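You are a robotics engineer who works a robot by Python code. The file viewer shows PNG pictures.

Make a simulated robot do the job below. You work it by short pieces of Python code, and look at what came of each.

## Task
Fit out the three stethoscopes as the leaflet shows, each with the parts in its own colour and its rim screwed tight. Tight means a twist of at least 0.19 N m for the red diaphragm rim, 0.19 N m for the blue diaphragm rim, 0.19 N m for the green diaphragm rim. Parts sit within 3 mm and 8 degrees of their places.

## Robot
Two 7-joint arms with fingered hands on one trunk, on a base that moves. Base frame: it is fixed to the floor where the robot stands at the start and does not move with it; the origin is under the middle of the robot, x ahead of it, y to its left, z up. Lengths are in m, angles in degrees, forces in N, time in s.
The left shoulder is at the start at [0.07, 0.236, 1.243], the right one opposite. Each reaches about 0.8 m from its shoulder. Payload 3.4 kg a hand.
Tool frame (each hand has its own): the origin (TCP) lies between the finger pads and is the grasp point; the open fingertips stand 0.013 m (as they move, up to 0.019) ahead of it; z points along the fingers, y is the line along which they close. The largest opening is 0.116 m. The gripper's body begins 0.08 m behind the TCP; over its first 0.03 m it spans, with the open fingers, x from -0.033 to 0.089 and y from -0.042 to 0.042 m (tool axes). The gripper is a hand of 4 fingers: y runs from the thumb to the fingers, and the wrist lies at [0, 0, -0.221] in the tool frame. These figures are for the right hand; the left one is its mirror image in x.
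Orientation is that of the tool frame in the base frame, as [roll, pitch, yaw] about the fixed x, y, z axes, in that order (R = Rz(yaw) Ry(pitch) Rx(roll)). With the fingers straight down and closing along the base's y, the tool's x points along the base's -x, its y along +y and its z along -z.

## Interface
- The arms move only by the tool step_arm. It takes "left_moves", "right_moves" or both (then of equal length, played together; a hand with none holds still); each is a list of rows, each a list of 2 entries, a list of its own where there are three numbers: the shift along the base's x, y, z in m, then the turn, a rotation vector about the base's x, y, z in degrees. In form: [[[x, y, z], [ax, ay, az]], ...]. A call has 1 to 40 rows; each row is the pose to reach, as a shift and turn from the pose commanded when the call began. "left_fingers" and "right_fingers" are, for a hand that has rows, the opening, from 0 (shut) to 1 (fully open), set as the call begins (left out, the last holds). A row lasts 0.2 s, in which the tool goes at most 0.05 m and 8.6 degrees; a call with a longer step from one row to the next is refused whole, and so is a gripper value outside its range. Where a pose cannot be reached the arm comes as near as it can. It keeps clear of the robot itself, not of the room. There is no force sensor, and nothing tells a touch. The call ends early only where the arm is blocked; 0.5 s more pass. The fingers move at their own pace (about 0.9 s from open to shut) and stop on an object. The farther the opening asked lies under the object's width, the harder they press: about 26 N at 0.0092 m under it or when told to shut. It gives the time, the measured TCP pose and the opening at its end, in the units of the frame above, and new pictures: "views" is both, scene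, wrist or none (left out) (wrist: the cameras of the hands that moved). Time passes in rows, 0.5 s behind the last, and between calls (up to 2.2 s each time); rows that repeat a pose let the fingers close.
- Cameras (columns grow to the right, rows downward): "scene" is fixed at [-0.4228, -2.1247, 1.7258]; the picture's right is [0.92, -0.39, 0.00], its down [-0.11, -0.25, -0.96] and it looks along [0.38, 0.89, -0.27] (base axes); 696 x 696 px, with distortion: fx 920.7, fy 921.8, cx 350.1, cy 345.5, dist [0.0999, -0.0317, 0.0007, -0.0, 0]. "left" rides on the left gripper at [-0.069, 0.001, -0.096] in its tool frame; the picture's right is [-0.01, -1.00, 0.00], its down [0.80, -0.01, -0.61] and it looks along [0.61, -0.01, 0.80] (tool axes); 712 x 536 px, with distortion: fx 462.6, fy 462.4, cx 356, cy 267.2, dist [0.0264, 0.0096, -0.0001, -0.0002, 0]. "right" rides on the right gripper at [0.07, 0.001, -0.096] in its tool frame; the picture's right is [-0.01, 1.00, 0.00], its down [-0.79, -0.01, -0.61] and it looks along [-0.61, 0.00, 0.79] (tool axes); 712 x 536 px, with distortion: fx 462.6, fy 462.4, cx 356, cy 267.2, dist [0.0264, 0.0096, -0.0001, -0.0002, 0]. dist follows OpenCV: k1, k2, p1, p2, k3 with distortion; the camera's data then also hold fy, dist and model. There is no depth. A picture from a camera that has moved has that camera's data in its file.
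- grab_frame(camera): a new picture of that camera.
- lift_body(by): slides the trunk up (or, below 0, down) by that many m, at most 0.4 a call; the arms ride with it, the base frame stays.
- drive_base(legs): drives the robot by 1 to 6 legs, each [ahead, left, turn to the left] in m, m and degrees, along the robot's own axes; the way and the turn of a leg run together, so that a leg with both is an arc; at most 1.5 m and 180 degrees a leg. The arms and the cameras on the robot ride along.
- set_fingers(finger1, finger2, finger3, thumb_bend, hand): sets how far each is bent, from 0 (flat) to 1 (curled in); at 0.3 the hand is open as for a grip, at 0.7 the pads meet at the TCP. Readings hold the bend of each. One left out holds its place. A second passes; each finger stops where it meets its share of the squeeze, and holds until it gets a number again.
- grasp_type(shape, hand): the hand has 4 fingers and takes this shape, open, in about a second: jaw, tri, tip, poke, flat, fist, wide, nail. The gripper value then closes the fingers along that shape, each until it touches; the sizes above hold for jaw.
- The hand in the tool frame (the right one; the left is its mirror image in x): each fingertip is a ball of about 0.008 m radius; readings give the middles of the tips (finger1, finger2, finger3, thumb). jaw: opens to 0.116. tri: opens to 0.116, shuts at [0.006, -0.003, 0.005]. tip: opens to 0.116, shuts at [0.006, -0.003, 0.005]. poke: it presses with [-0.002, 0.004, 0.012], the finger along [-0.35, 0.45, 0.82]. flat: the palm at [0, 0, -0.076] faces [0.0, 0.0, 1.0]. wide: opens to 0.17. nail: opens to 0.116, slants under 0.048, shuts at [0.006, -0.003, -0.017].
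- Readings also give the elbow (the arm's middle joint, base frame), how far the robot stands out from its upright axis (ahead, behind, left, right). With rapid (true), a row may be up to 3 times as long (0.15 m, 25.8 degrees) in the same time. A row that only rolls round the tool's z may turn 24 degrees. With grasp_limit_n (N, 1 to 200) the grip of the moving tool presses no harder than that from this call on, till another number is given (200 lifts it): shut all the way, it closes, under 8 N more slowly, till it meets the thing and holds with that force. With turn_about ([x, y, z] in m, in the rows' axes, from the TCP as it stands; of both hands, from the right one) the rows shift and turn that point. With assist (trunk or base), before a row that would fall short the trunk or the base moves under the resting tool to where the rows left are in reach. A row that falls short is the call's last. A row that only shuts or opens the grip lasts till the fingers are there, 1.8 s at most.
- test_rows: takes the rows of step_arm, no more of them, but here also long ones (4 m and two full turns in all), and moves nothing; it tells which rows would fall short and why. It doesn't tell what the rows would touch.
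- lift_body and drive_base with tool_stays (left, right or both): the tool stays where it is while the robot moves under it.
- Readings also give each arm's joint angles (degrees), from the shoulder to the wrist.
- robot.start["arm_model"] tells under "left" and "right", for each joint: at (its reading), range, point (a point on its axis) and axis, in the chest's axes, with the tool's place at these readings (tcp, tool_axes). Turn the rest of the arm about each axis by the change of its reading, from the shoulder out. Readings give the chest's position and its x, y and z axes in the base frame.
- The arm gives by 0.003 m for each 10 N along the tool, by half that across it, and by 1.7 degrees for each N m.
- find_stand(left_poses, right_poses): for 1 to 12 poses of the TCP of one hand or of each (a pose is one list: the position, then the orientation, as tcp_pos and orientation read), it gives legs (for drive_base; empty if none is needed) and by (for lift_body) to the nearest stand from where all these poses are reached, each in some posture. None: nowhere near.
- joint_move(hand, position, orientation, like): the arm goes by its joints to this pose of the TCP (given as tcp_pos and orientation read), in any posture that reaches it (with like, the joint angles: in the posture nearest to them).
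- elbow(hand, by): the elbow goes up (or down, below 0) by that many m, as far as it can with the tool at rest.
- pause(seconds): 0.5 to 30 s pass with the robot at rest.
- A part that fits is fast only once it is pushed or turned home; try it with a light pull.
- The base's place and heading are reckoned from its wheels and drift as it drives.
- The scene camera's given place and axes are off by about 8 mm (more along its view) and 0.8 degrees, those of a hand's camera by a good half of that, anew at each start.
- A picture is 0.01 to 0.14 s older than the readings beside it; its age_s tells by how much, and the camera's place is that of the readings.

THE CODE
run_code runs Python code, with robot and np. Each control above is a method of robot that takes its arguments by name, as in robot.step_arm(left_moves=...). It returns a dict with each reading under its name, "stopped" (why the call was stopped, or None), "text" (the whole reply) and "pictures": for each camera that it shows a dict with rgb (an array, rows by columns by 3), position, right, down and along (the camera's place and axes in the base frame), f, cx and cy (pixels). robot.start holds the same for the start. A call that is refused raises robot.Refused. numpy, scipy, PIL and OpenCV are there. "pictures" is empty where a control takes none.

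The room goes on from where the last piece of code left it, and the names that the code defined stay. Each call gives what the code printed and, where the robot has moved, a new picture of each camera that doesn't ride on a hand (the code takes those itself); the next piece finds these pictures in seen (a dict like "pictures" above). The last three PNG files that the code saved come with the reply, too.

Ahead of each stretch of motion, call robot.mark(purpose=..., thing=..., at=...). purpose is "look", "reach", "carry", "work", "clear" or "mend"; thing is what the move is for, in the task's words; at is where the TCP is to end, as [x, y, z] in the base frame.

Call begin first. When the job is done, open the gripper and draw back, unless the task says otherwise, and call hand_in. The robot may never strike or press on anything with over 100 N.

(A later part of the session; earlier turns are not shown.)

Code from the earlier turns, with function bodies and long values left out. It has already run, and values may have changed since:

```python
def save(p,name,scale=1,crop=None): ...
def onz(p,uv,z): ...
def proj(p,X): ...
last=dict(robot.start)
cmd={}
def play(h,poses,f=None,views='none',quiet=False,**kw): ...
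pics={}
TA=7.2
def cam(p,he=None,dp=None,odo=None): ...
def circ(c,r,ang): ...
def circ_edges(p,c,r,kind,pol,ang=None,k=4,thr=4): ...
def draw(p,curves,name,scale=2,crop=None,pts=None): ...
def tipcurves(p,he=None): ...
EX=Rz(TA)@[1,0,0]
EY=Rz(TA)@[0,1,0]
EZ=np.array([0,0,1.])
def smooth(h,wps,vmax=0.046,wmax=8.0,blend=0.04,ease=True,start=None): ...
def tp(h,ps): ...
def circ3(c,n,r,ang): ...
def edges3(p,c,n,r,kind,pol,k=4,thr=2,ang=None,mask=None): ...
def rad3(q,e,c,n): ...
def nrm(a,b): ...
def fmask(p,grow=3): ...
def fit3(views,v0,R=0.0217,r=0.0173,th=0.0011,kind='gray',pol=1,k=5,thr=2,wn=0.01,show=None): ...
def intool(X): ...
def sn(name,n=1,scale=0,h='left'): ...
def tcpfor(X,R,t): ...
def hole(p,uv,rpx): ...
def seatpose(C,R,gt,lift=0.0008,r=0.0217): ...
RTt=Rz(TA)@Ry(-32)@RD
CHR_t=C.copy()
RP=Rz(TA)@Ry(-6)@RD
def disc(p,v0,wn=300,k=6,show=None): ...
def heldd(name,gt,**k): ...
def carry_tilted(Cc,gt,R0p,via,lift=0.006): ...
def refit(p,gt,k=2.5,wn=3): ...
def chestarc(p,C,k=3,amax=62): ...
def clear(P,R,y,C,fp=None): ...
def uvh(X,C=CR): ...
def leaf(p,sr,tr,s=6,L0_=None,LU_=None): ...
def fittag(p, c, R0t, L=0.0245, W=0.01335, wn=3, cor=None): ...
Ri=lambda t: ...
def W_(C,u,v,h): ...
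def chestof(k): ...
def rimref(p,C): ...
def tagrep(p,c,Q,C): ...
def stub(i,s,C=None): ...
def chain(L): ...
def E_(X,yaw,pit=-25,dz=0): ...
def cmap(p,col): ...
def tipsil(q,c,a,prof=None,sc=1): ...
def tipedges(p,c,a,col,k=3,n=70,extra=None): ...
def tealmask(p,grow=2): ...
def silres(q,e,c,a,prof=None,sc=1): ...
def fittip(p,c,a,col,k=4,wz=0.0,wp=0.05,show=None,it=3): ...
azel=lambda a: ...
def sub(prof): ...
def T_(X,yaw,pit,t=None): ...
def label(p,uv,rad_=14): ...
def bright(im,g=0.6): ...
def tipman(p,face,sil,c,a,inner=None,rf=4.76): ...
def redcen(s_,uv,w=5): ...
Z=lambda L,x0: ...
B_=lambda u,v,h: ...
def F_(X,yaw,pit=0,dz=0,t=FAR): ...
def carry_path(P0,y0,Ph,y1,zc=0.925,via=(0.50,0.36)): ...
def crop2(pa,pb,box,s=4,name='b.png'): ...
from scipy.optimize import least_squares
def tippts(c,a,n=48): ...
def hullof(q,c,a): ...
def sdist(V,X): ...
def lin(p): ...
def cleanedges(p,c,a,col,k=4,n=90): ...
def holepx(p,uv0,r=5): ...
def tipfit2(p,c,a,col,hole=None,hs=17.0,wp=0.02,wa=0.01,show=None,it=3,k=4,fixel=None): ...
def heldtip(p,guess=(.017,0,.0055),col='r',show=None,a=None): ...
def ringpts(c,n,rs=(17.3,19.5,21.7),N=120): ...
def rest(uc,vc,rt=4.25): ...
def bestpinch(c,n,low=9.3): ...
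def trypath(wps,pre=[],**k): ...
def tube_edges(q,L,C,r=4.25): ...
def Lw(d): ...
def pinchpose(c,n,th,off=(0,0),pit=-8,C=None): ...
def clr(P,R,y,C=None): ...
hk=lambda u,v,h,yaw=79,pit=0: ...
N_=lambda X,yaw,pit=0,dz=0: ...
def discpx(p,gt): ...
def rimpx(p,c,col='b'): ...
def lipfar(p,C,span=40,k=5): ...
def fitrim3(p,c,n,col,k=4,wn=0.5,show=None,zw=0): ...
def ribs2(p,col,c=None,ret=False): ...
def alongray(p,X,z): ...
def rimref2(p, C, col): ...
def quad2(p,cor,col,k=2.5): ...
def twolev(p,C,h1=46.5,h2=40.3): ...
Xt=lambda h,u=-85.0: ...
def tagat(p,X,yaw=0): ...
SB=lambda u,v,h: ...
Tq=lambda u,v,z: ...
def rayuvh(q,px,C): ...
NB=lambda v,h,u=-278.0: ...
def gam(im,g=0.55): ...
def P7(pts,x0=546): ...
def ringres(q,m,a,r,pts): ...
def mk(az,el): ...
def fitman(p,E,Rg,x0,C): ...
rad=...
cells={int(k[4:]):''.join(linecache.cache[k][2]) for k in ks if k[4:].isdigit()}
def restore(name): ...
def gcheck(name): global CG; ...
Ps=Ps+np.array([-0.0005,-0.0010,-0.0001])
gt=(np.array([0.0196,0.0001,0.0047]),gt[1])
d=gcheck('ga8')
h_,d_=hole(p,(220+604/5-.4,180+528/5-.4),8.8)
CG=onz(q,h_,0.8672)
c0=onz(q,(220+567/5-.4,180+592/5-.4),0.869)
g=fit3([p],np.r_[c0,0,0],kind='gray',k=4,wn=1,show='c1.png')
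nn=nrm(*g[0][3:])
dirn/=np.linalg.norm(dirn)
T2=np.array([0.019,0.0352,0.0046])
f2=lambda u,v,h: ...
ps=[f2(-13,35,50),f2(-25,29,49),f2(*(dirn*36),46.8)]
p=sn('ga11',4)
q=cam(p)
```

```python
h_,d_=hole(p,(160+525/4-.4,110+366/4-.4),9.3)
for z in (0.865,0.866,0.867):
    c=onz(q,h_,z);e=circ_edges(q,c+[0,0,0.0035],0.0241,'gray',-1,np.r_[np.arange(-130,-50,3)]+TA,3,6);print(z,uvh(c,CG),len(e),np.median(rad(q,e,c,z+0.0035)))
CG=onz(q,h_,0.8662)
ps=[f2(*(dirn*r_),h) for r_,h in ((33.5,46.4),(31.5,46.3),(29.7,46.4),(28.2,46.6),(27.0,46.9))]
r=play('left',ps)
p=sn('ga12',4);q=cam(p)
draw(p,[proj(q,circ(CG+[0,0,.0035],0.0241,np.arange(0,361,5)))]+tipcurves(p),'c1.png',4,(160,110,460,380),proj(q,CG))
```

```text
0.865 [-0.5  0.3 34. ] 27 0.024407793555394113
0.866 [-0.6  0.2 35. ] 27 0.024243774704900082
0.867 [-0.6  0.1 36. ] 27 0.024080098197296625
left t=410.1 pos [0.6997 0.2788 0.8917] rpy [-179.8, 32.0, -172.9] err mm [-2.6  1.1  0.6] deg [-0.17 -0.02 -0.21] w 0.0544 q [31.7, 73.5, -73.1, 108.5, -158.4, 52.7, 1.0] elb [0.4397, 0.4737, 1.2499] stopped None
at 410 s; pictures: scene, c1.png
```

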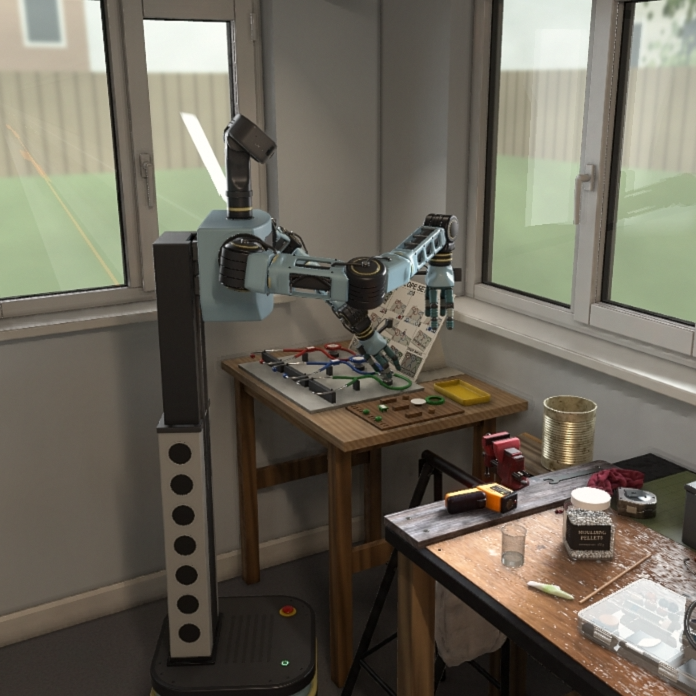

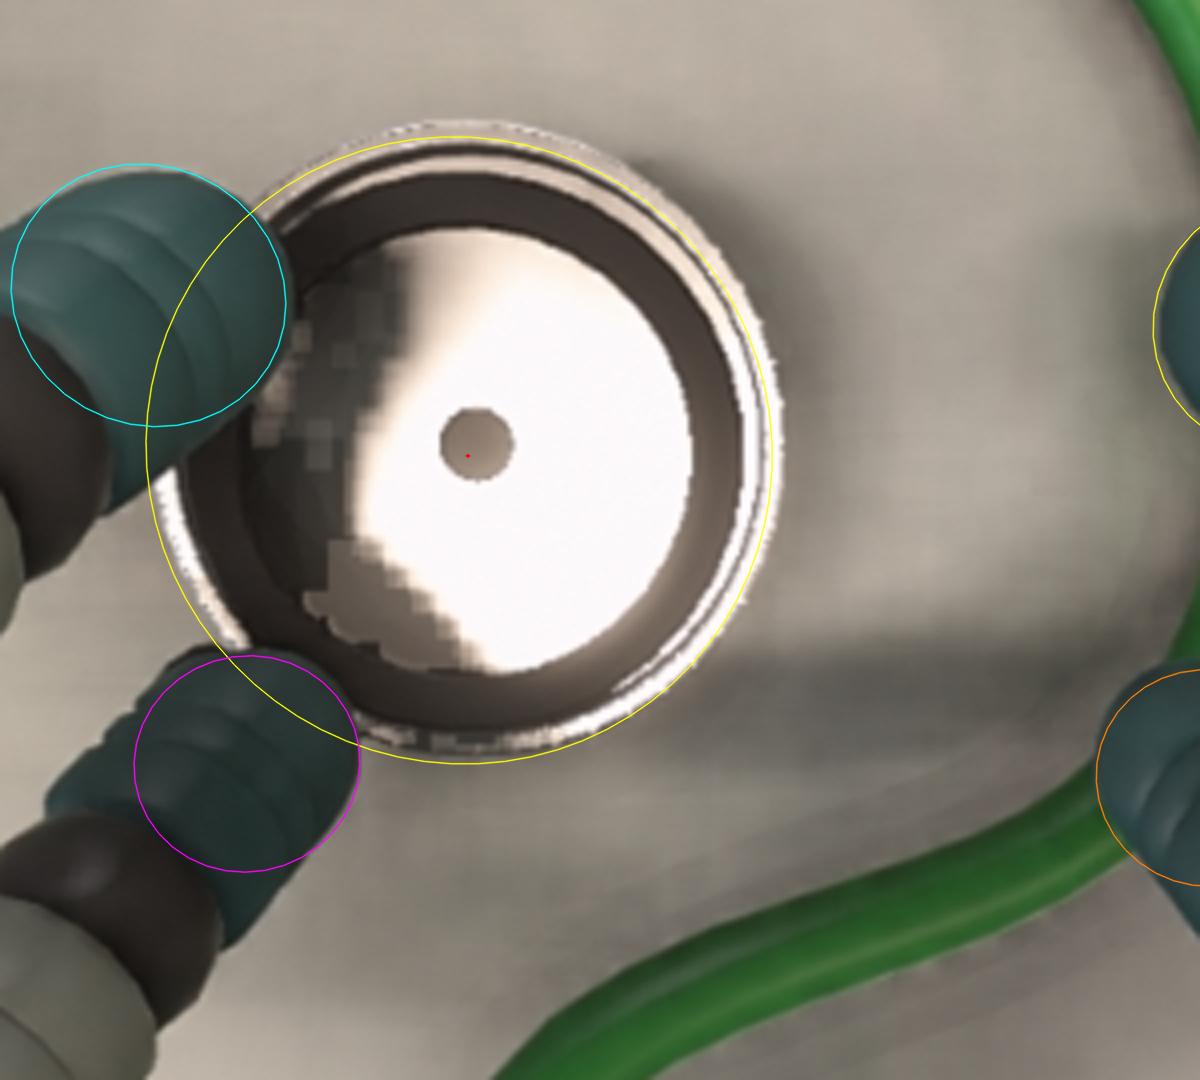

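```python
h_,d_=hole(p,(160+477/4-.4,110+444/4-.4),9.3);C2=onz(q,h_,0.8662);print(uvh(C2,CG))
def gpose(p,C,c0=None,show='c1.png'):
    q=cam(p);c=C+[0,0,0.0015] if c0 is None else c0
    e=edges3(q,c,EZ,0.0173,'gray',-1,6,4,mask=fmask(p))
    s_=least_squares(lambda u:(rad3(q,e,u[:3],nrm(*u[3:]))-0.0173)*1e3,np.r_[c,0,0],loss='soft_l1',f_scale=.1,x_scale=[1e-3]*3+[.05]*2);nn=nrm(*s_.x[3:])
    print('inner',uvh(s_.x[:3],C),round(nn@EX,3),round(nn@EY,3),len(e),np.median(np.abs(s_.fun)))
    uv=proj(q,C)[0].astype(int)
    draw(p,[proj(q,circ(C+[0,0,.0011],r_,np.arange(0,361,5))) for r_ in (0.0173,0.0217)],None,5,(uv[0]-100,uv[1]-100,uv[0]+100,uv[1]+100),pts=e)
    im=draw(dict(p,rgb=gam(p['rgb'],0.6)),[proj(q,circ(C+[0,0,.0011],r_,np.arange(0,361,5))) for r_ in (0.0173,0.0217)],show,5,(uv[0]-100,uv[1]-100,uv[0]+100,uv[1]+100),pts=e)
gpose(p,C2)
gpose(pics['r6'],CHR_t,show='c2.png')
```

```text
[ 0.9 -0.7 36. ]
inner [-0.8  0.1 38.7] 0.036 0.082 79 0.08160372813853858
inner [-0.2 -0.1 37.1] -0.022 -0.028 90 0.045177254079247636
at 410 s; pictures: c1.png, c2.png
```

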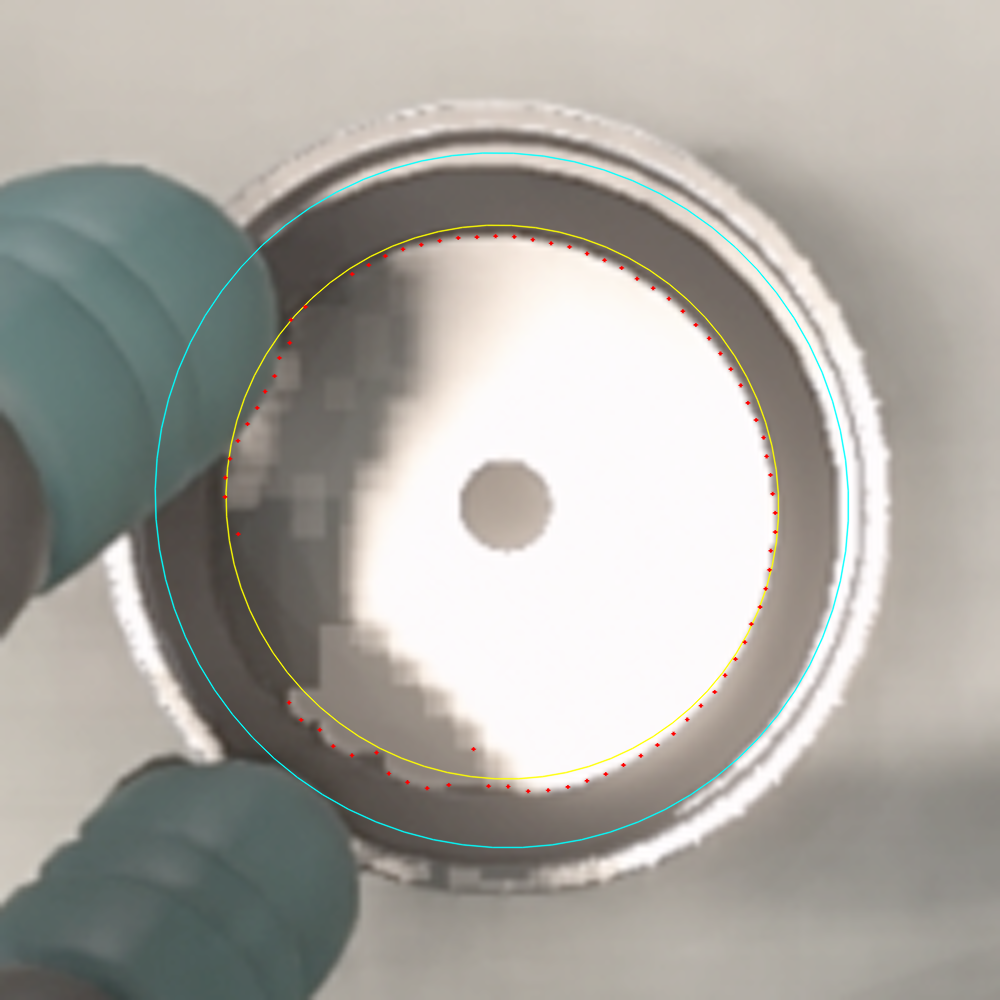

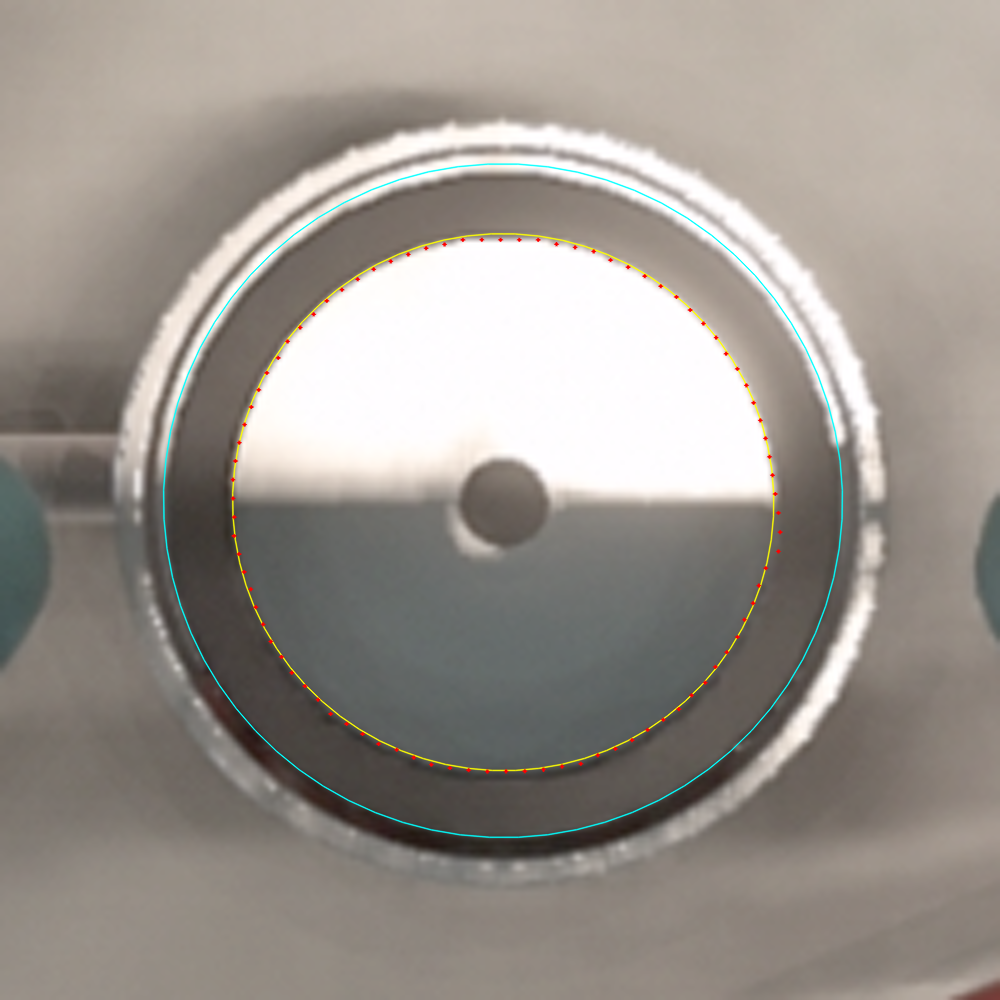

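```python
ps=[f2(*(dirn*r_),h) for r_,h in ((25.6,47.1),(24.2,47.2))]
r=play('left',ps)
p=sn('ga13',4);q=cam(p)
h_,d_=hole(p,proj(q,C2)[0],9.3);C2=onz(q,h_,0.8662);print(uvh(C2,CG))
gpose(p,C2)
```

```text
left t=410.7 pos [0.7025 0.2768 0.8909] rpy [-179.8, 32.0, -172.8] err mm [-2.4  0.2 -0.5] deg [-0.17 -0.02 -0.11] w 0.0544 q [32.0, 73.1, -73.0, 108.1, -158.1, 52.9, 0.6] elb [0.4413, 0.4752, 1.2501] stopped None
[ 1.4 -0.3 36. ]
inner [-0.4 -0.1 38.4] 0.04 0.043 86 0.07761342500905294
at 411 s; pictures: scene, c1.png
```

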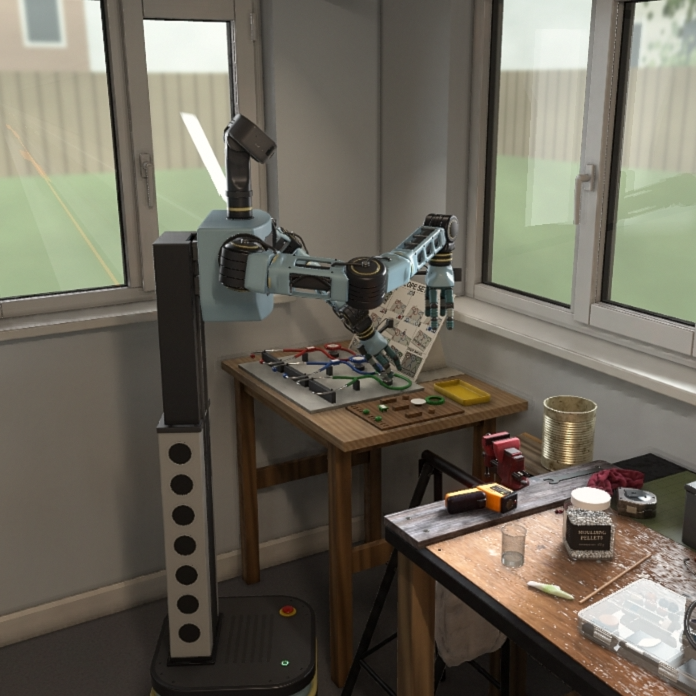

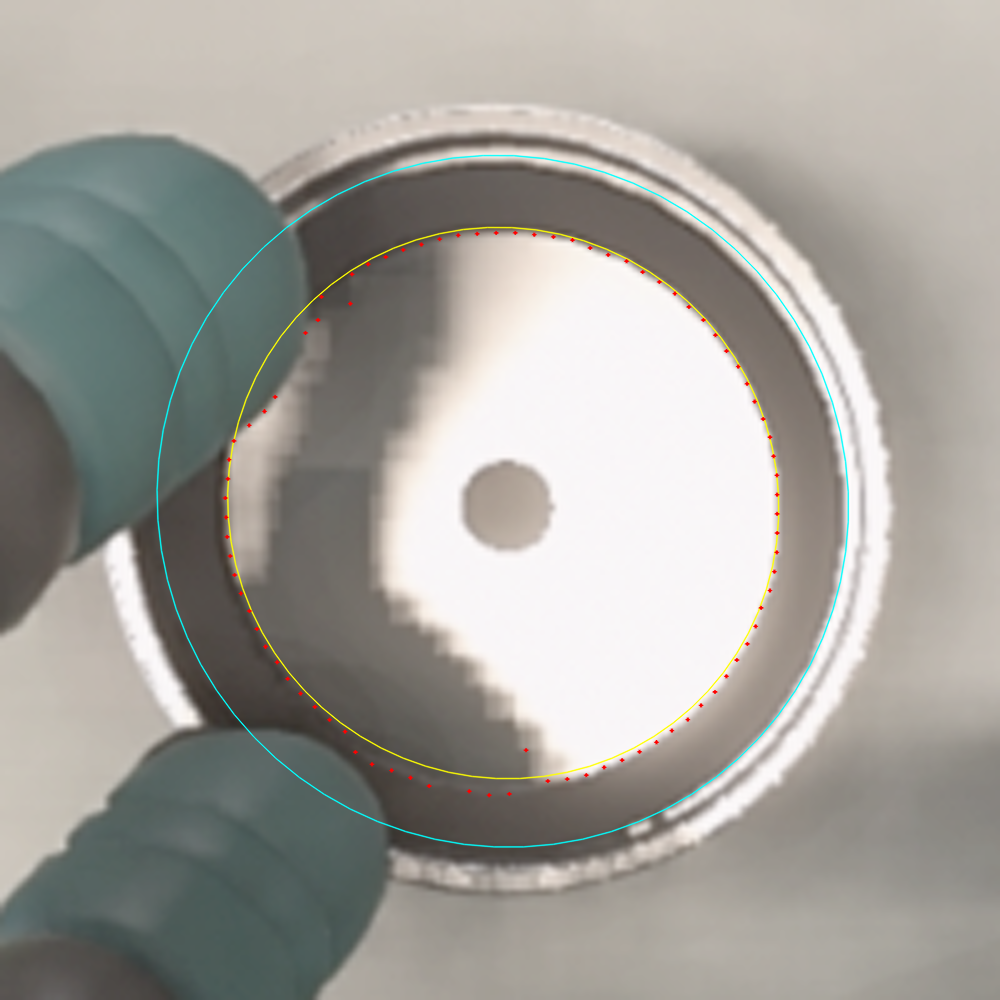

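```python
CG=np.r_[C2[:2],0.8667]
D=np.array([0.717,0.097,0.8410])
gD=disc(pics['ga1'],np.r_[D,0,0],k=10);print(gD)
robot.mark(purpose='reach',thing='diaphragm for the green stethoscope',at=F_(D,0,-6)[0].round(4).tolist())
P0,R0c=cmd['left']
r=play('left',[(P0+[0.001,0,0.012],R0c),F_(W_(CG,-10,-19,76),0,-29)],0.6)
p=sn('ga14',4);q=cam(p)
h_,d_=hole(p,proj(q,CG)[0],7.7);C2=onz(q,h_,0.8667);print(uvh(C2,CG))
gpose(p,C2)
```

```text
(array([ 0.7174,  0.0982,  0.8408,  0.    , -0.    ]), 0.023, 68)
left t=411.8 pos [0.7156 0.2841 0.9203] rpy [179.8, 29.0, -173.2] err mm [-1.5  2.6  0.4] deg [ 0.17  0.02 -0.3 ] w 0.0683 q [35.8, 75.6, -70.9, 108.8, -147.3, 54.5, -8.0] elb [0.4406, 0.4794, 1.2631] stopped None
[-1.1 -0.5 36. ]
inner [-0.1 -0.1 38.6] -0.017 0.022 76 0.072260080642551
at 412 s; pictures: scene, c1.png
```

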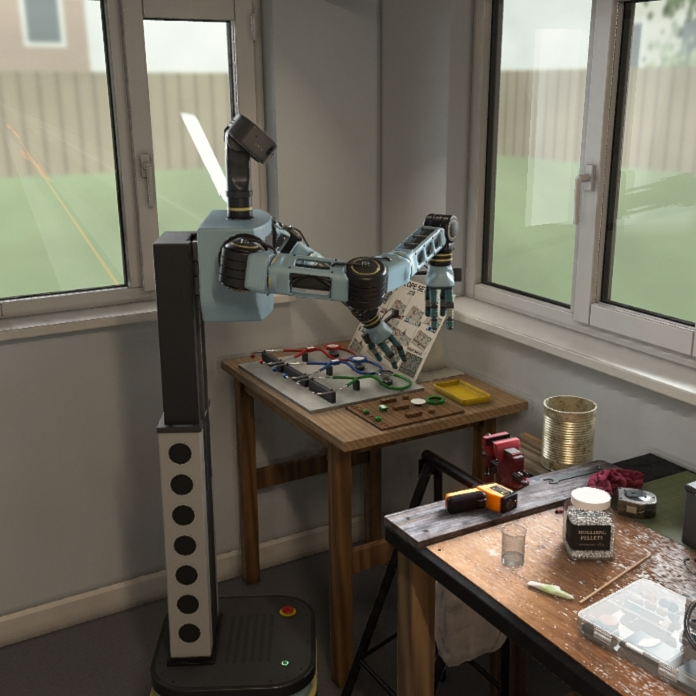

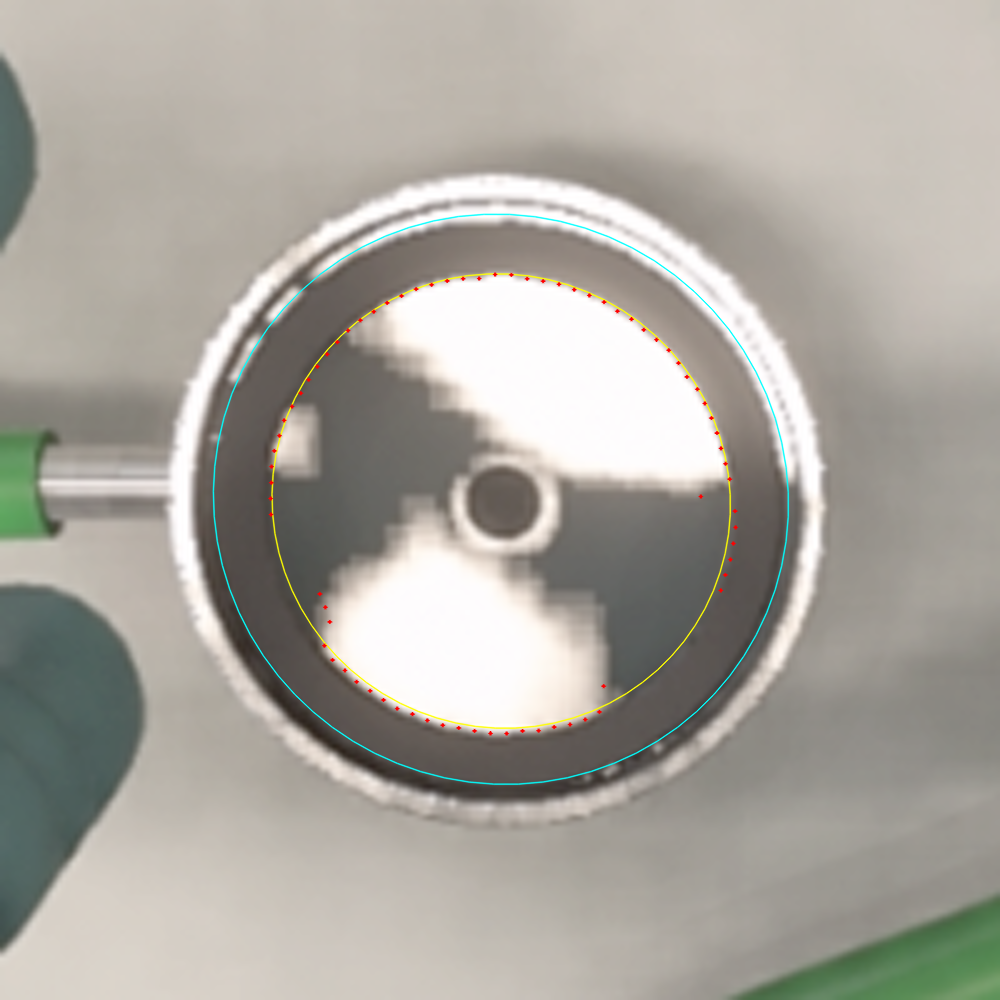

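```python
CG=np.r_[(CG[:2]+C2[:2])/2,0.8667];print(CG)
D=gD[0][:3].copy()
w=[F_((0.708,0.22,0.912),0,-20),F_(D+[0,0.02,0.045],0,-7),F_(D,0,-6,0.012)]
ps=smooth('left',w);t=tp('left',ps);print(t,len(ps))
r=play('left',ps,0.43)
p=sn('gb1',4,1.3); g=disc(p,np.r_[D,0,0],k=12,show='c1.png');print(g,intool(g[0][:3])*1e3)
```

```text
[0.7099 0.2995 0.8667]
every row is in reach 6
left t=413.6 pos [0.7331 0.1013 0.8604] rpy [179.9, 5.9, -172.8] err mm [-2.6  0.8  1.1] deg [0.09 0.11 0.01] w 0.0497 q [50.6, 34.3, -72.9, 68.0, -123.5, 69.6, -26.9] elb [0.5195, 0.3176, 1.1891] stopped None
(array([ 0.7179,  0.0968,  0.8397,  0.0001, -0.    ]), 0.036, 92) [20.0568 -1.4435 17.5952]
at 414 s; pictures: scene, gb1.png, c1.png
```

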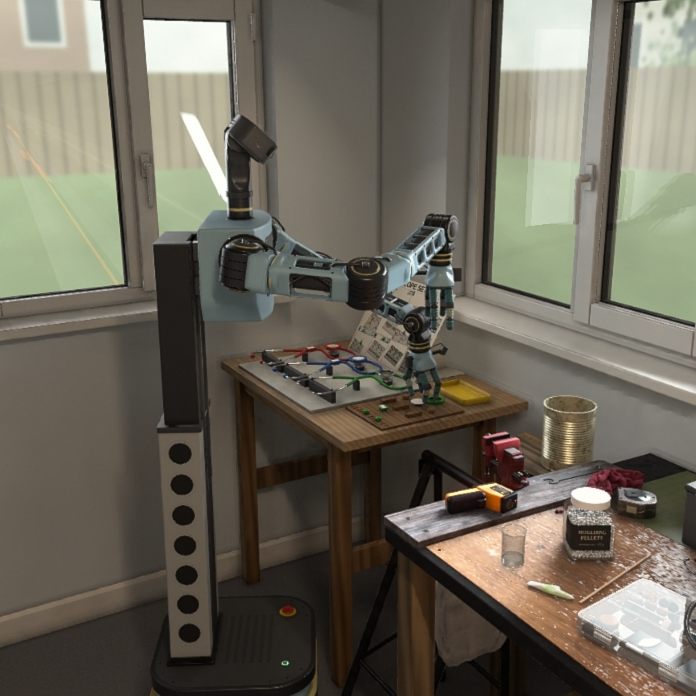

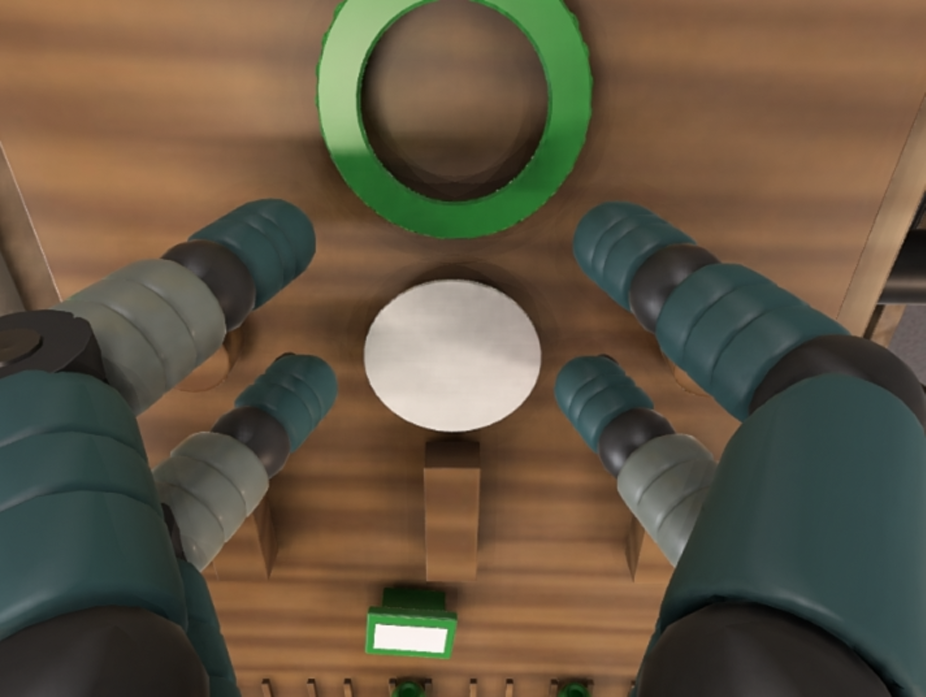

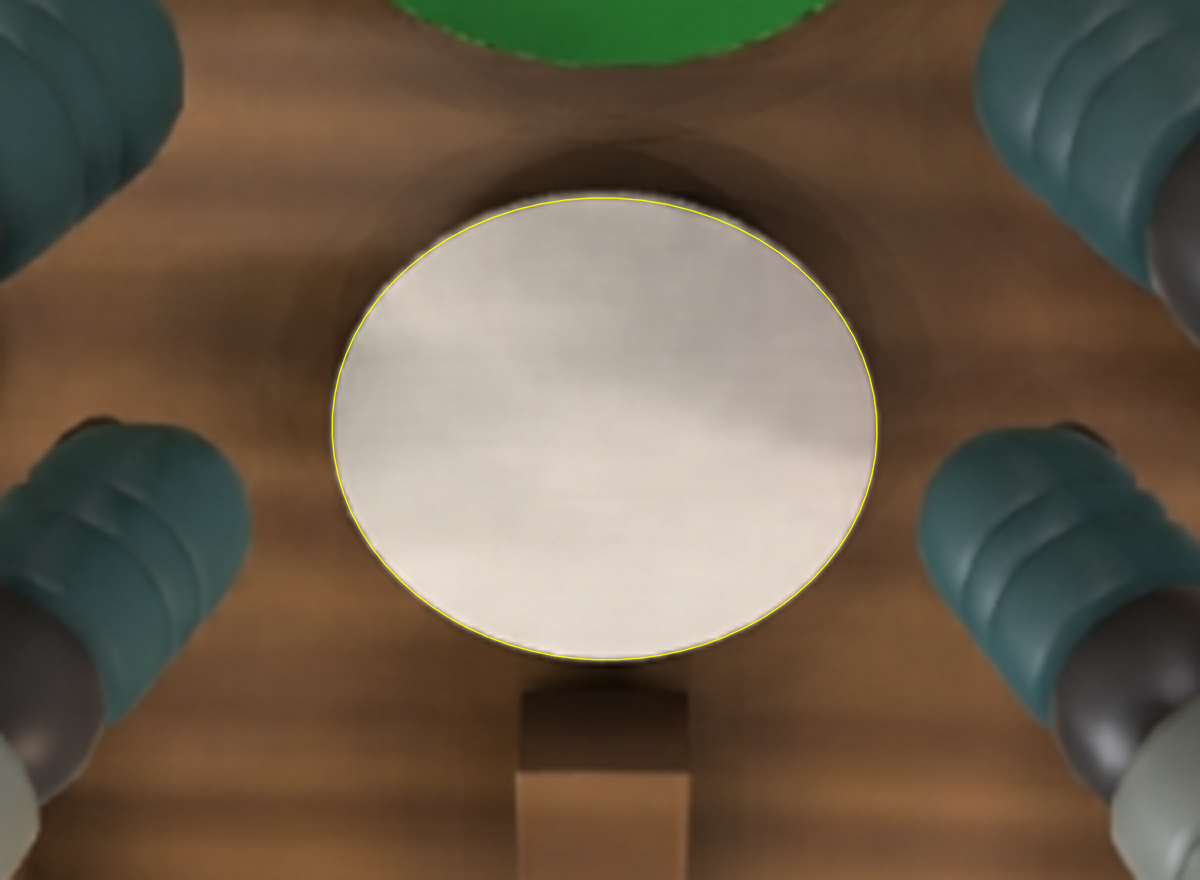

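```python
want=np.array([0.019,0,0.0047])
X=g[0][:3]+[0,0,0.0003]
P=tcpfor(X,RP,want)
r=play('left',[(P+[0,0,0.004],RP),(P,RP)])
p=sn('gb2',4); g=disc(p,g[0],show='c1.png');print(g,intool(g[0][:3])*1e3)
for k_ in ('l2','l3','l4','d2','d3','d4'):
    pp=pics[k_];P_,R_=pp['cmd'];gg=disc(pp,np.r_[P_+R_@want,0,0],k=5);print(k_,(R_.T@(gg[0][:3]-P_)*1e3).round(2),gg[1:])
```

```text
left t=414.4 pos [0.7331 0.0982 0.8463] rpy [179.9, 6.0, -172.8] err mm [-3.  -0.9 -0.4] deg [0.1  0.01 0.01] w 0.0497 q [50.1, 32.4, -73.3, 64.5, -123.8, 67.7, -27.9] elb [0.5153, 0.3078, 1.1818] stopped None
(array([ 0.7168,  0.0973,  0.8406,  0.0002, -0.0001]), 0.041, 92) [19.8916  0.6557  4.0182]
l2 [19.19  0.63  5.46] (0.05, 92)
l3 [19.23  0.05  4.46] (0.048, 80)
l4 [19.44  0.03  4.95] (0.06, 79)
d2 [19.16  0.3   4.59] (0.051, 92)
d3 [19.61 -0.02  4.42] (0.051, 78)
d4 [19.75  0.32  4.25] (0.064, 78)
at 414 s; pictures: scene, c1.png
```

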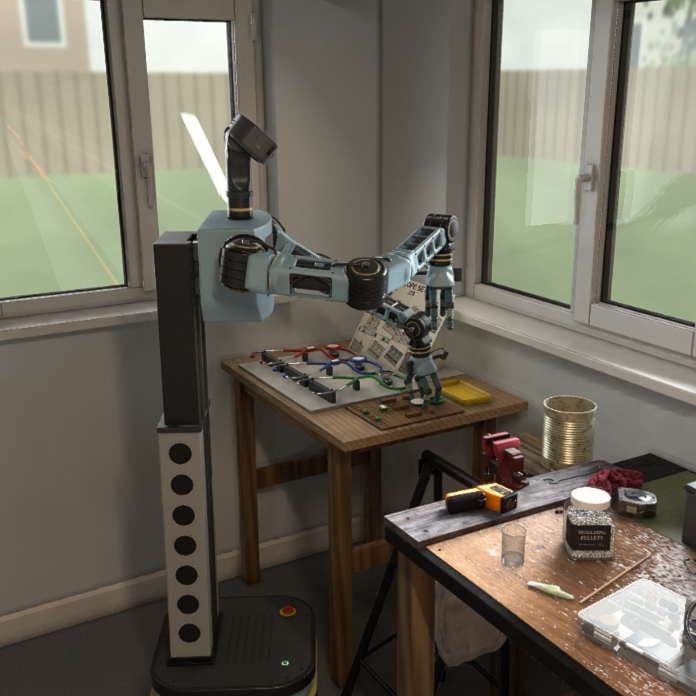

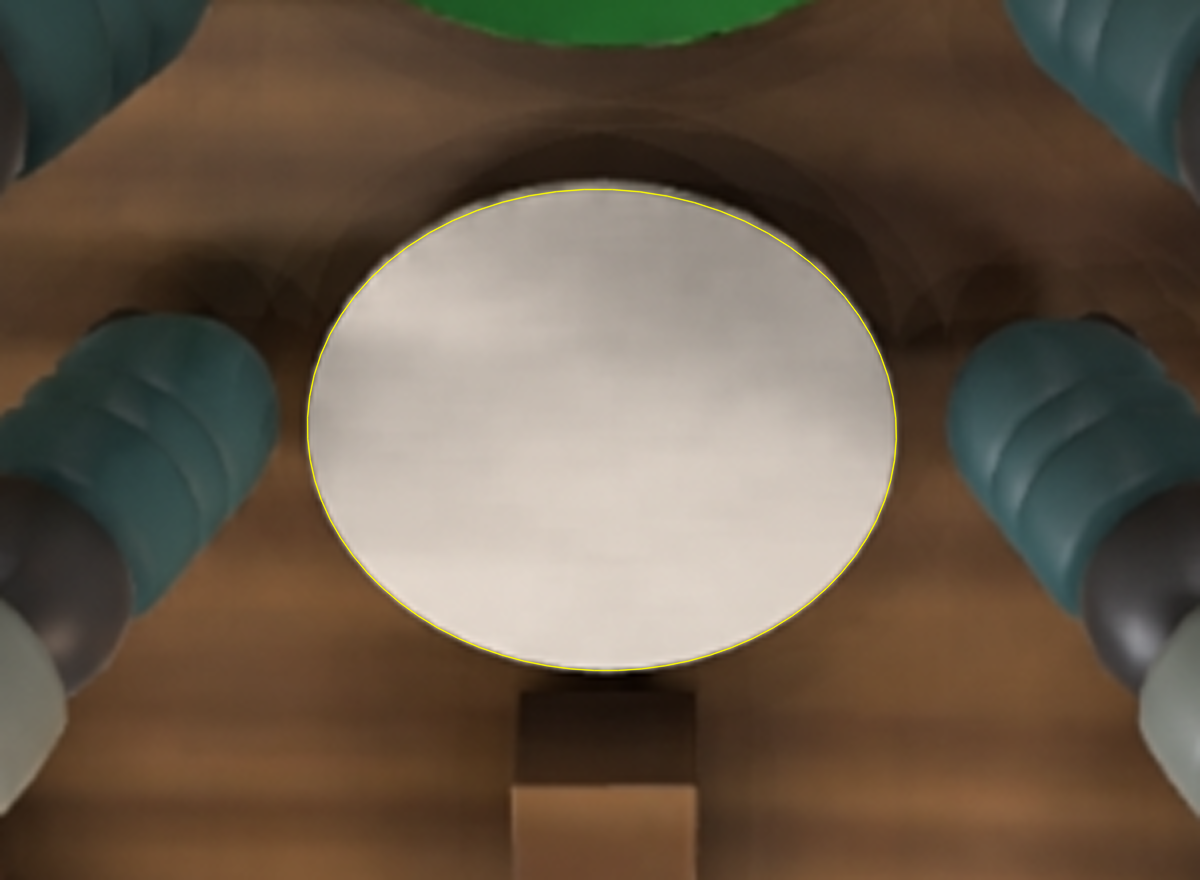

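```python
P=P+RP@np.array([0.0009,0.0005,-0.0007])
r=play('left',[(P,RP)])
p=sn('gb3',4); g=disc(p,g[0]);it_=intool(g[0][:3]);print(g,it_*1e3)
if 0.0042<it_[2]<0.0052 and abs(it_[0]-0.019)<0.0008:
    r=play('left',[(P,RP)],0.345,grasp_limit_n=2);print(last['left_fingertips'])
    gt=heldd('gb4',(it_,RP.T@EZ))
    if abs(gt[0][2]-0.0046)<0.0008 and abs(gt[0][0]-0.019)<0.001:
        robot.mark(purpose='carry',thing='diaphragm for the green stethoscope',at=seatpose(CG,RTt,gt).round(4).tolist())
        r=play('left',[(P+[0,0,z],RP) for z in (0.003,0.008,0.015)]); print(r['left_fingertips'])
        gt=heldd('gb5',gt,show='c1.png')
```

```text
left t=414.7 pos [0.733  0.0981 0.8461] rpy [179.9, 6.0, -172.8] err mm [-2.1 -1.4 -1.2] deg [0.1  0.01 0.01] w 0.0497 q [50.1, 32.3, -73.3, 64.5, -123.8, 67.6, -27.9] elb [0.5153, 0.3078, 1.1818] stopped None
(array([ 0.716 ,  0.0978,  0.8415,  0.0003, -0.0001]), 0.037, 92) [19.683   0.7958  3.7285]
at 415 s; pictures: scene
```

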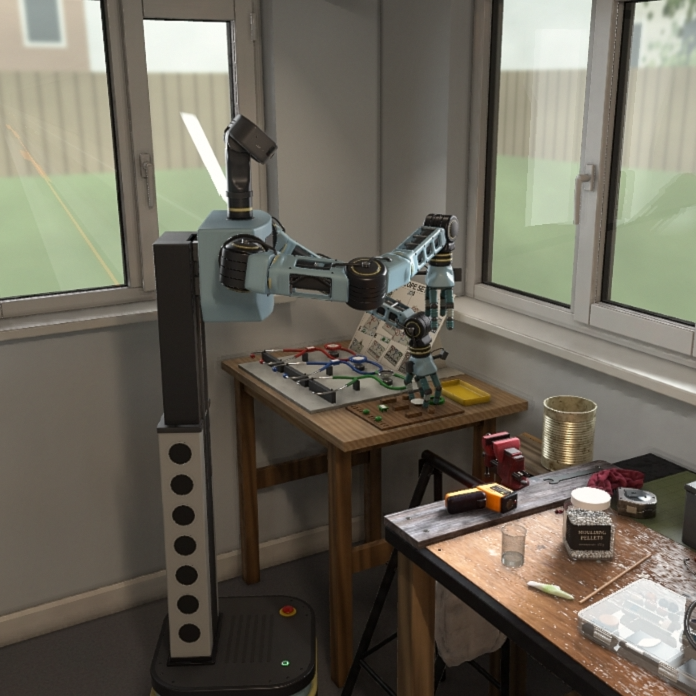

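```python
p=sn('gb3',4); g=disc(p,g[0]);it_=intool(g[0][:3]);print(g,it_*1e3)
```

```text
(array([ 0.716 ,  0.0978,  0.8415,  0.0004, -0.0001]), 0.036, 92) [19.6837  0.7951  3.7308]
at 415 s; pictures: none, as the robot has not moved
```

```python
P=P+RP@np.array([0.0002,0.0005,-0.0008])
r=play('left',[(P,RP),(P,RP)])
p=sn('gb3',4); g=disc(p,g[0]);it_=intool(g[0][:3]);print(g,it_*1e3)
if 0.0042<it_[2]<0.0052 and abs(it_[0]-0.019)<0.0008:
    r=play('left',[(P,RP)],0.345,grasp_limit_n=2);print(last['left_fingertips'])
    gt=heldd('gb4',(it_,RP.T@EZ))
    if abs(gt[0][2]-0.0046)<0.0008 and abs(gt[0][0]-0.019)<0.001:
        robot.mark(purpose='carry',thing='diaphragm for the green stethoscope',at=seatpose(CG,RTt,gt).round(4).tolist())
        r=play('left',[(P+[0,0,z],RP) for z in (0.003,0.008,0.015)]); print(r['left_fingertips'])
        gt=heldd('gb5',gt,show='c1.png')
```

```text
left t=415.5 pos [0.7322 0.1    0.8479] rpy [179.9, 6.0, -172.8] err mm [-2.6  0.1 -0.2] deg [0.1  0.01 0.01] w 0.0497 q [50.0, 32.7, -73.3, 65.1, -123.8, 67.8, -27.7] elb [0.5177, 0.3054, 1.1819] stopped None
(array([ 0.7163,  0.0977,  0.8411,  0.0005, -0.0002]), 0.041, 92) [19.1855  0.1052  4.9837]
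left t=416.5 pos [0.7323 0.1    0.848 ] rpy [179.9, 6.0, -172.8] err mm [-2.5  0.1 -0.1] deg [0.1  0.01 0.01] w 0.0408 q [50.0, 32.7, -73.3, 65.1, -123.8, 67.8, -27.7] elb [0.5177, 0.3054, 1.1819] stopped None
[[-0.0193, 0.0278, 0.0045], [0.0187, 0.0289, 0.0053], [0.0184, -0.0289, 0.0048], [-0.0183, -0.0278, 0.0037]]
gb4 t 416.5 in tool mm [19.96 -0.03  5.22] n [-0.113 -0.004 -0.994] (0.029, 80) world [0.7156 0.0975 0.8408]
left t=417.7 pos [0.7305 0.0994 0.8624] rpy [180.0, 6.0, -172.8] err mm [-4.3 -0.5 -0.7] deg [ 0.  0. -0.] w 0.0407 q [50.8, 34.5, -72.9, 68.7, -123.5, 69.9, -26.5] elb [0.5207, 0.3163, 1.1879] stopped None
[[-0.0193, 0.0278, 0.0045], [0.0187, 0.0289, 0.0053], [0.0183, -0.0274, 0.005], [-0.0183, -0.0278, 0.0037]]
gb5 t 417.7 in tool mm [20.25  0.14  5.16] n [-0.111  0.002 -0.994] (0.039, 78) world [0.7153 0.0976 0.8558]
at 418 s; pictures: scene, c1.png
```

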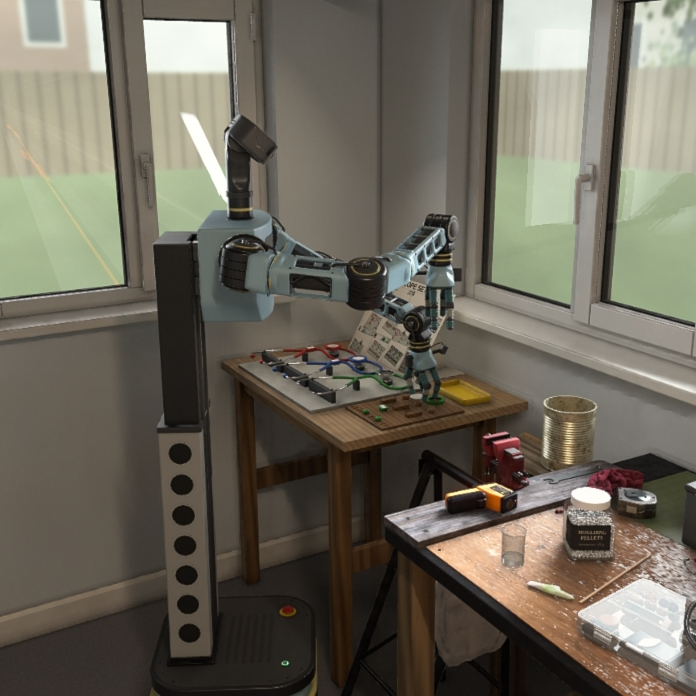

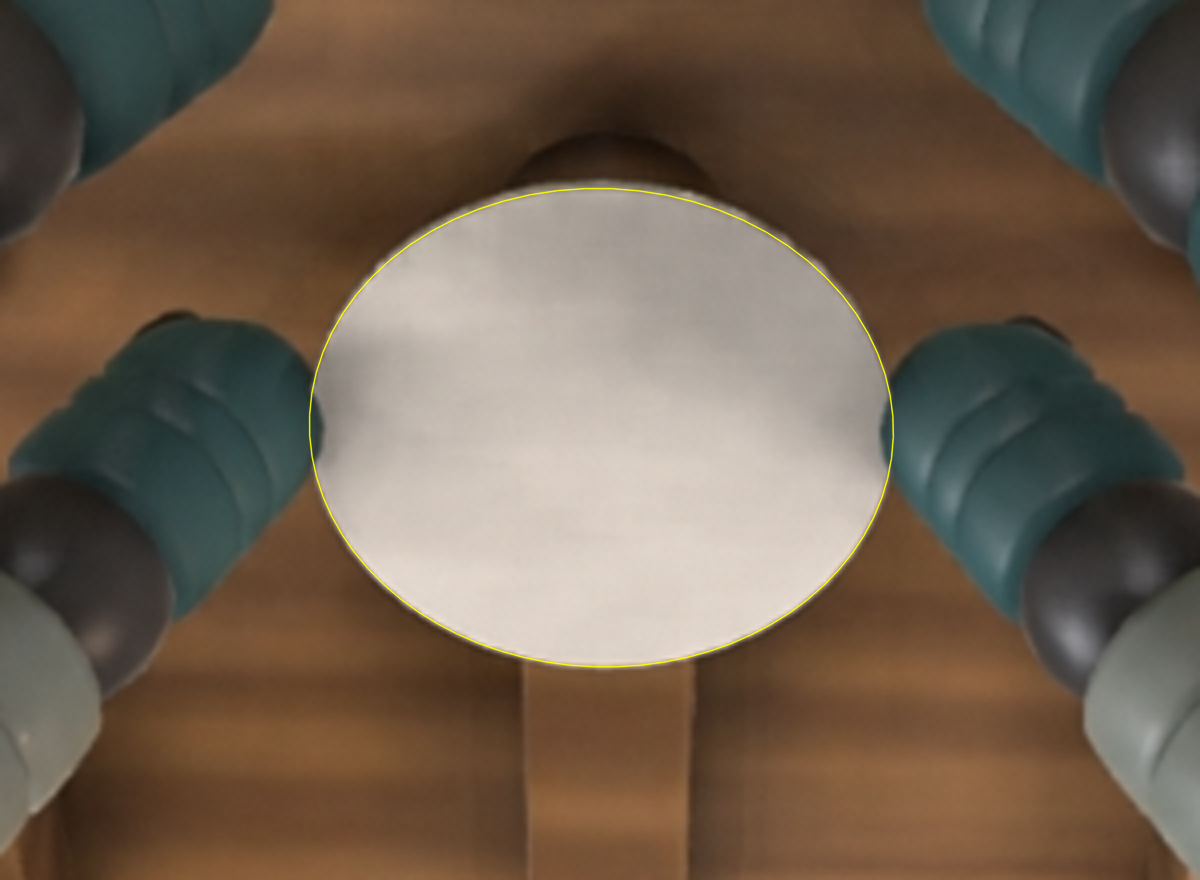

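```python
Cd=CG+[0,0,0.0012]
r=carry_tilted(Cd,gt,-6,[((0.712,0.21,0.910),-18)],lift=0.005)
p=sn('gb6',4);q=cam(p);gt2=refit(p,gt);o=chestarc(p,CG);print(o,uvh(o[0],CG));Cn=o[0]
def dshow(p,gt,Cn):
    q=cam(p);n=RTt@gt[1];X=cmd['left'][0]+RTt@gt[0]
    draw(p,[proj(q,circ3(X+n*0.00045,n,0.0218,np.arange(0,361,5))),proj(q,circ(Cn+[0,0,0.0035],0.0241,np.arange(0,361,5)))],'c1.png',5,(220,180,470,400))
dshow(p,gt2,Cn)
print((seatpose(Cn+[0,0,0.0012],RTt,gt2)-cmd['left'][0])*1e3)
```

```text
left t=419.8 pos [0.7209 0.3003 0.8984] rpy [-179.7, 32.1, -172.8] err mm [-1.3 -0.7  0.5] deg [-0.24 -0.13 -0.16] w 0.0404 q [34.8, 75.7, -74.4, 105.5, -154.5, 48.6, -2.6] elb [0.4369, 0.4809, 1.2596] stopped None
[20.83 -0.11  5.67] [-0.1293  0.0152 -0.9915] (0.06, 68)
(array([0.71  , 0.2995, 0.8667]), array([ 0.26, 50.  , 30.  ,  0.04, -0.18])) [ 0.1 -0.  36. ]
[ 0.434   0.3144 -3.8113]
at 420 s; pictures: scene, c1.png
```

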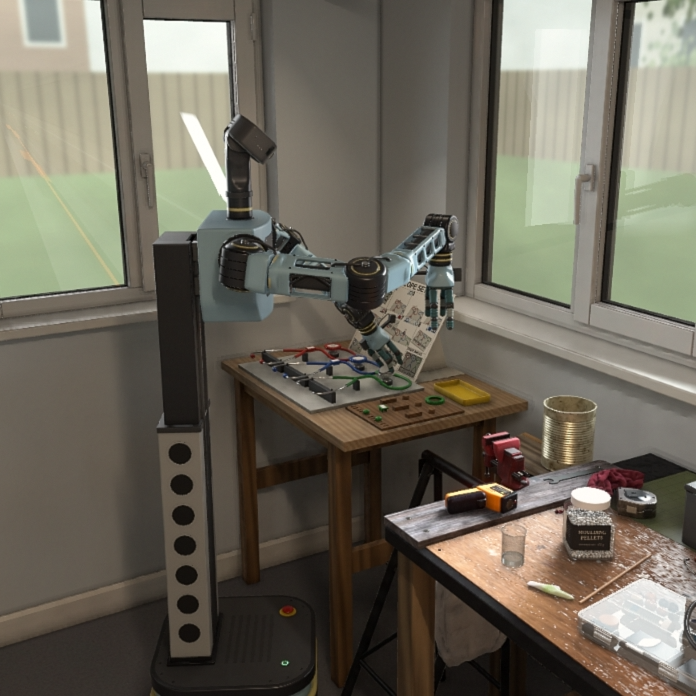

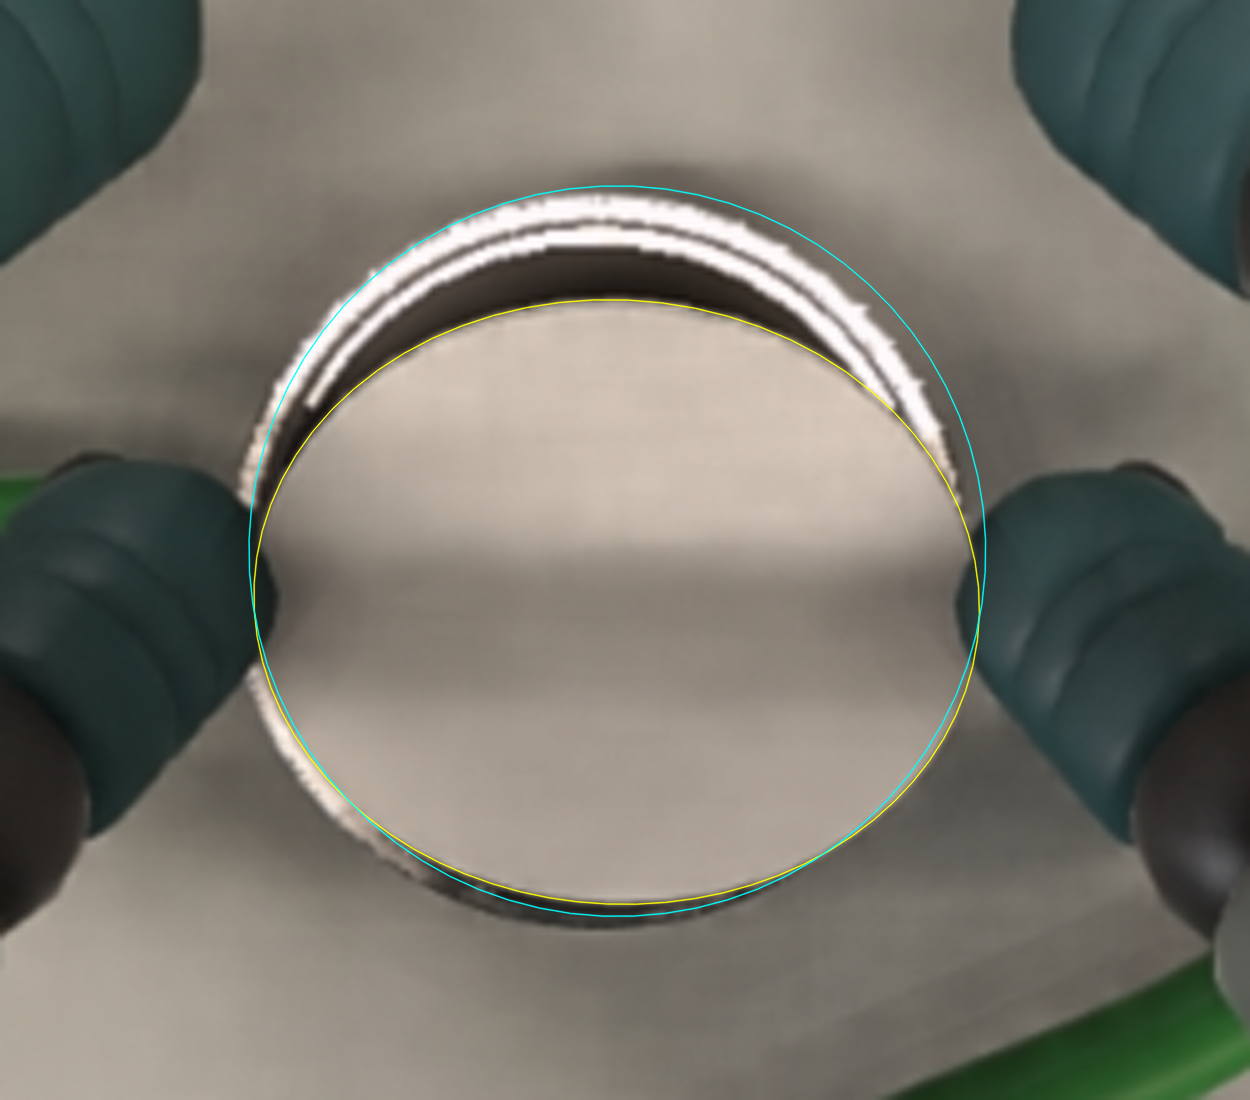

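```python
def lipc(p,C,z=None):
    q=cam(p);c=np.array(C,float)
    for k_ in (6,3,2):
        e=circ_edges(q,c+[0,0,0.0035],0.0242,'gray',-1,np.arange(-72,73,2)+TA,k_,8)
        s_=least_squares(lambda u:(rad(q,e,u,c[2]+0.0035)-0.0242)*1e3,c[:2],loss='cauchy',f_scale=.2,x_scale=1e-3);c[:2]=s_.x
    return c,(round(float(np.median(np.abs(s_.fun))),2),len(e))
C1=CG+EY*0.00125-EX*0.0006
o=chestarc(p,C1);o2=lipc(p,C1);print(o,uvh(o[0],CG),o2,uvh(o2[0],CG))
Cn=(o[0]+o2[0])/2;gt=gt2
assert np.linalg.norm(Cn-C1)<0.0007
P=seatpose(Cn+[0,0,0.0012],RTt,gt,0.0010);print((P-cmd['left'][0])*1e3)
r=play('left',[(P+[0,0,0.0015],RTt),(P,RTt)])
p=sn('gb7',4);q=cam(p);gt=refit(p,gt);o2=lipc(p,Cn);o=chestarc(p,o2[0]);print(o,o2);Cn=(o[0]+o2[0])/2
d=seatpose(Cn+[0,0,0.0012],RTt,gt)-cmd['left'][0];print(d*1e3)
dshow(p,gt,Cn)
```

```text
(array([0.7088, 0.3007, 0.8667]), array([ 0.1 , 62.  , 63.  , -0.02,  0.05])) [-0.9  1.3 36. ] (array([0.7089, 0.3006, 0.8667]), (0.15, 73)) [-0.8  1.2 36. ]
[-0.6679  1.4712 -3.6113]
left t=420.7 pos [0.719  0.303  0.8928] rpy [-179.7, 32.1, -172.8] err mm [-2.6  0.6 -1.5] deg [-0.24 -0.13 -0.16] w 0.0404 q [34.4, 75.5, -74.6, 105.0, -155.0, 48.2, -2.2] elb [0.4376, 0.4776, 1.2599] stopped None
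[20.49 -0.07  5.37] [-0.1217 -0.0023 -0.9926] (0.073, 75)
(array([0.7093, 0.3002, 0.8667]), array([ 0.09, 63.  , 63.  , -0.04,  0.04])) (array([0.7094, 0.3001, 0.8667]), (0.13, 73))
[ 0.3066 -0.621  -0.4891]
at 421 s; pictures: scene, c1.png
```

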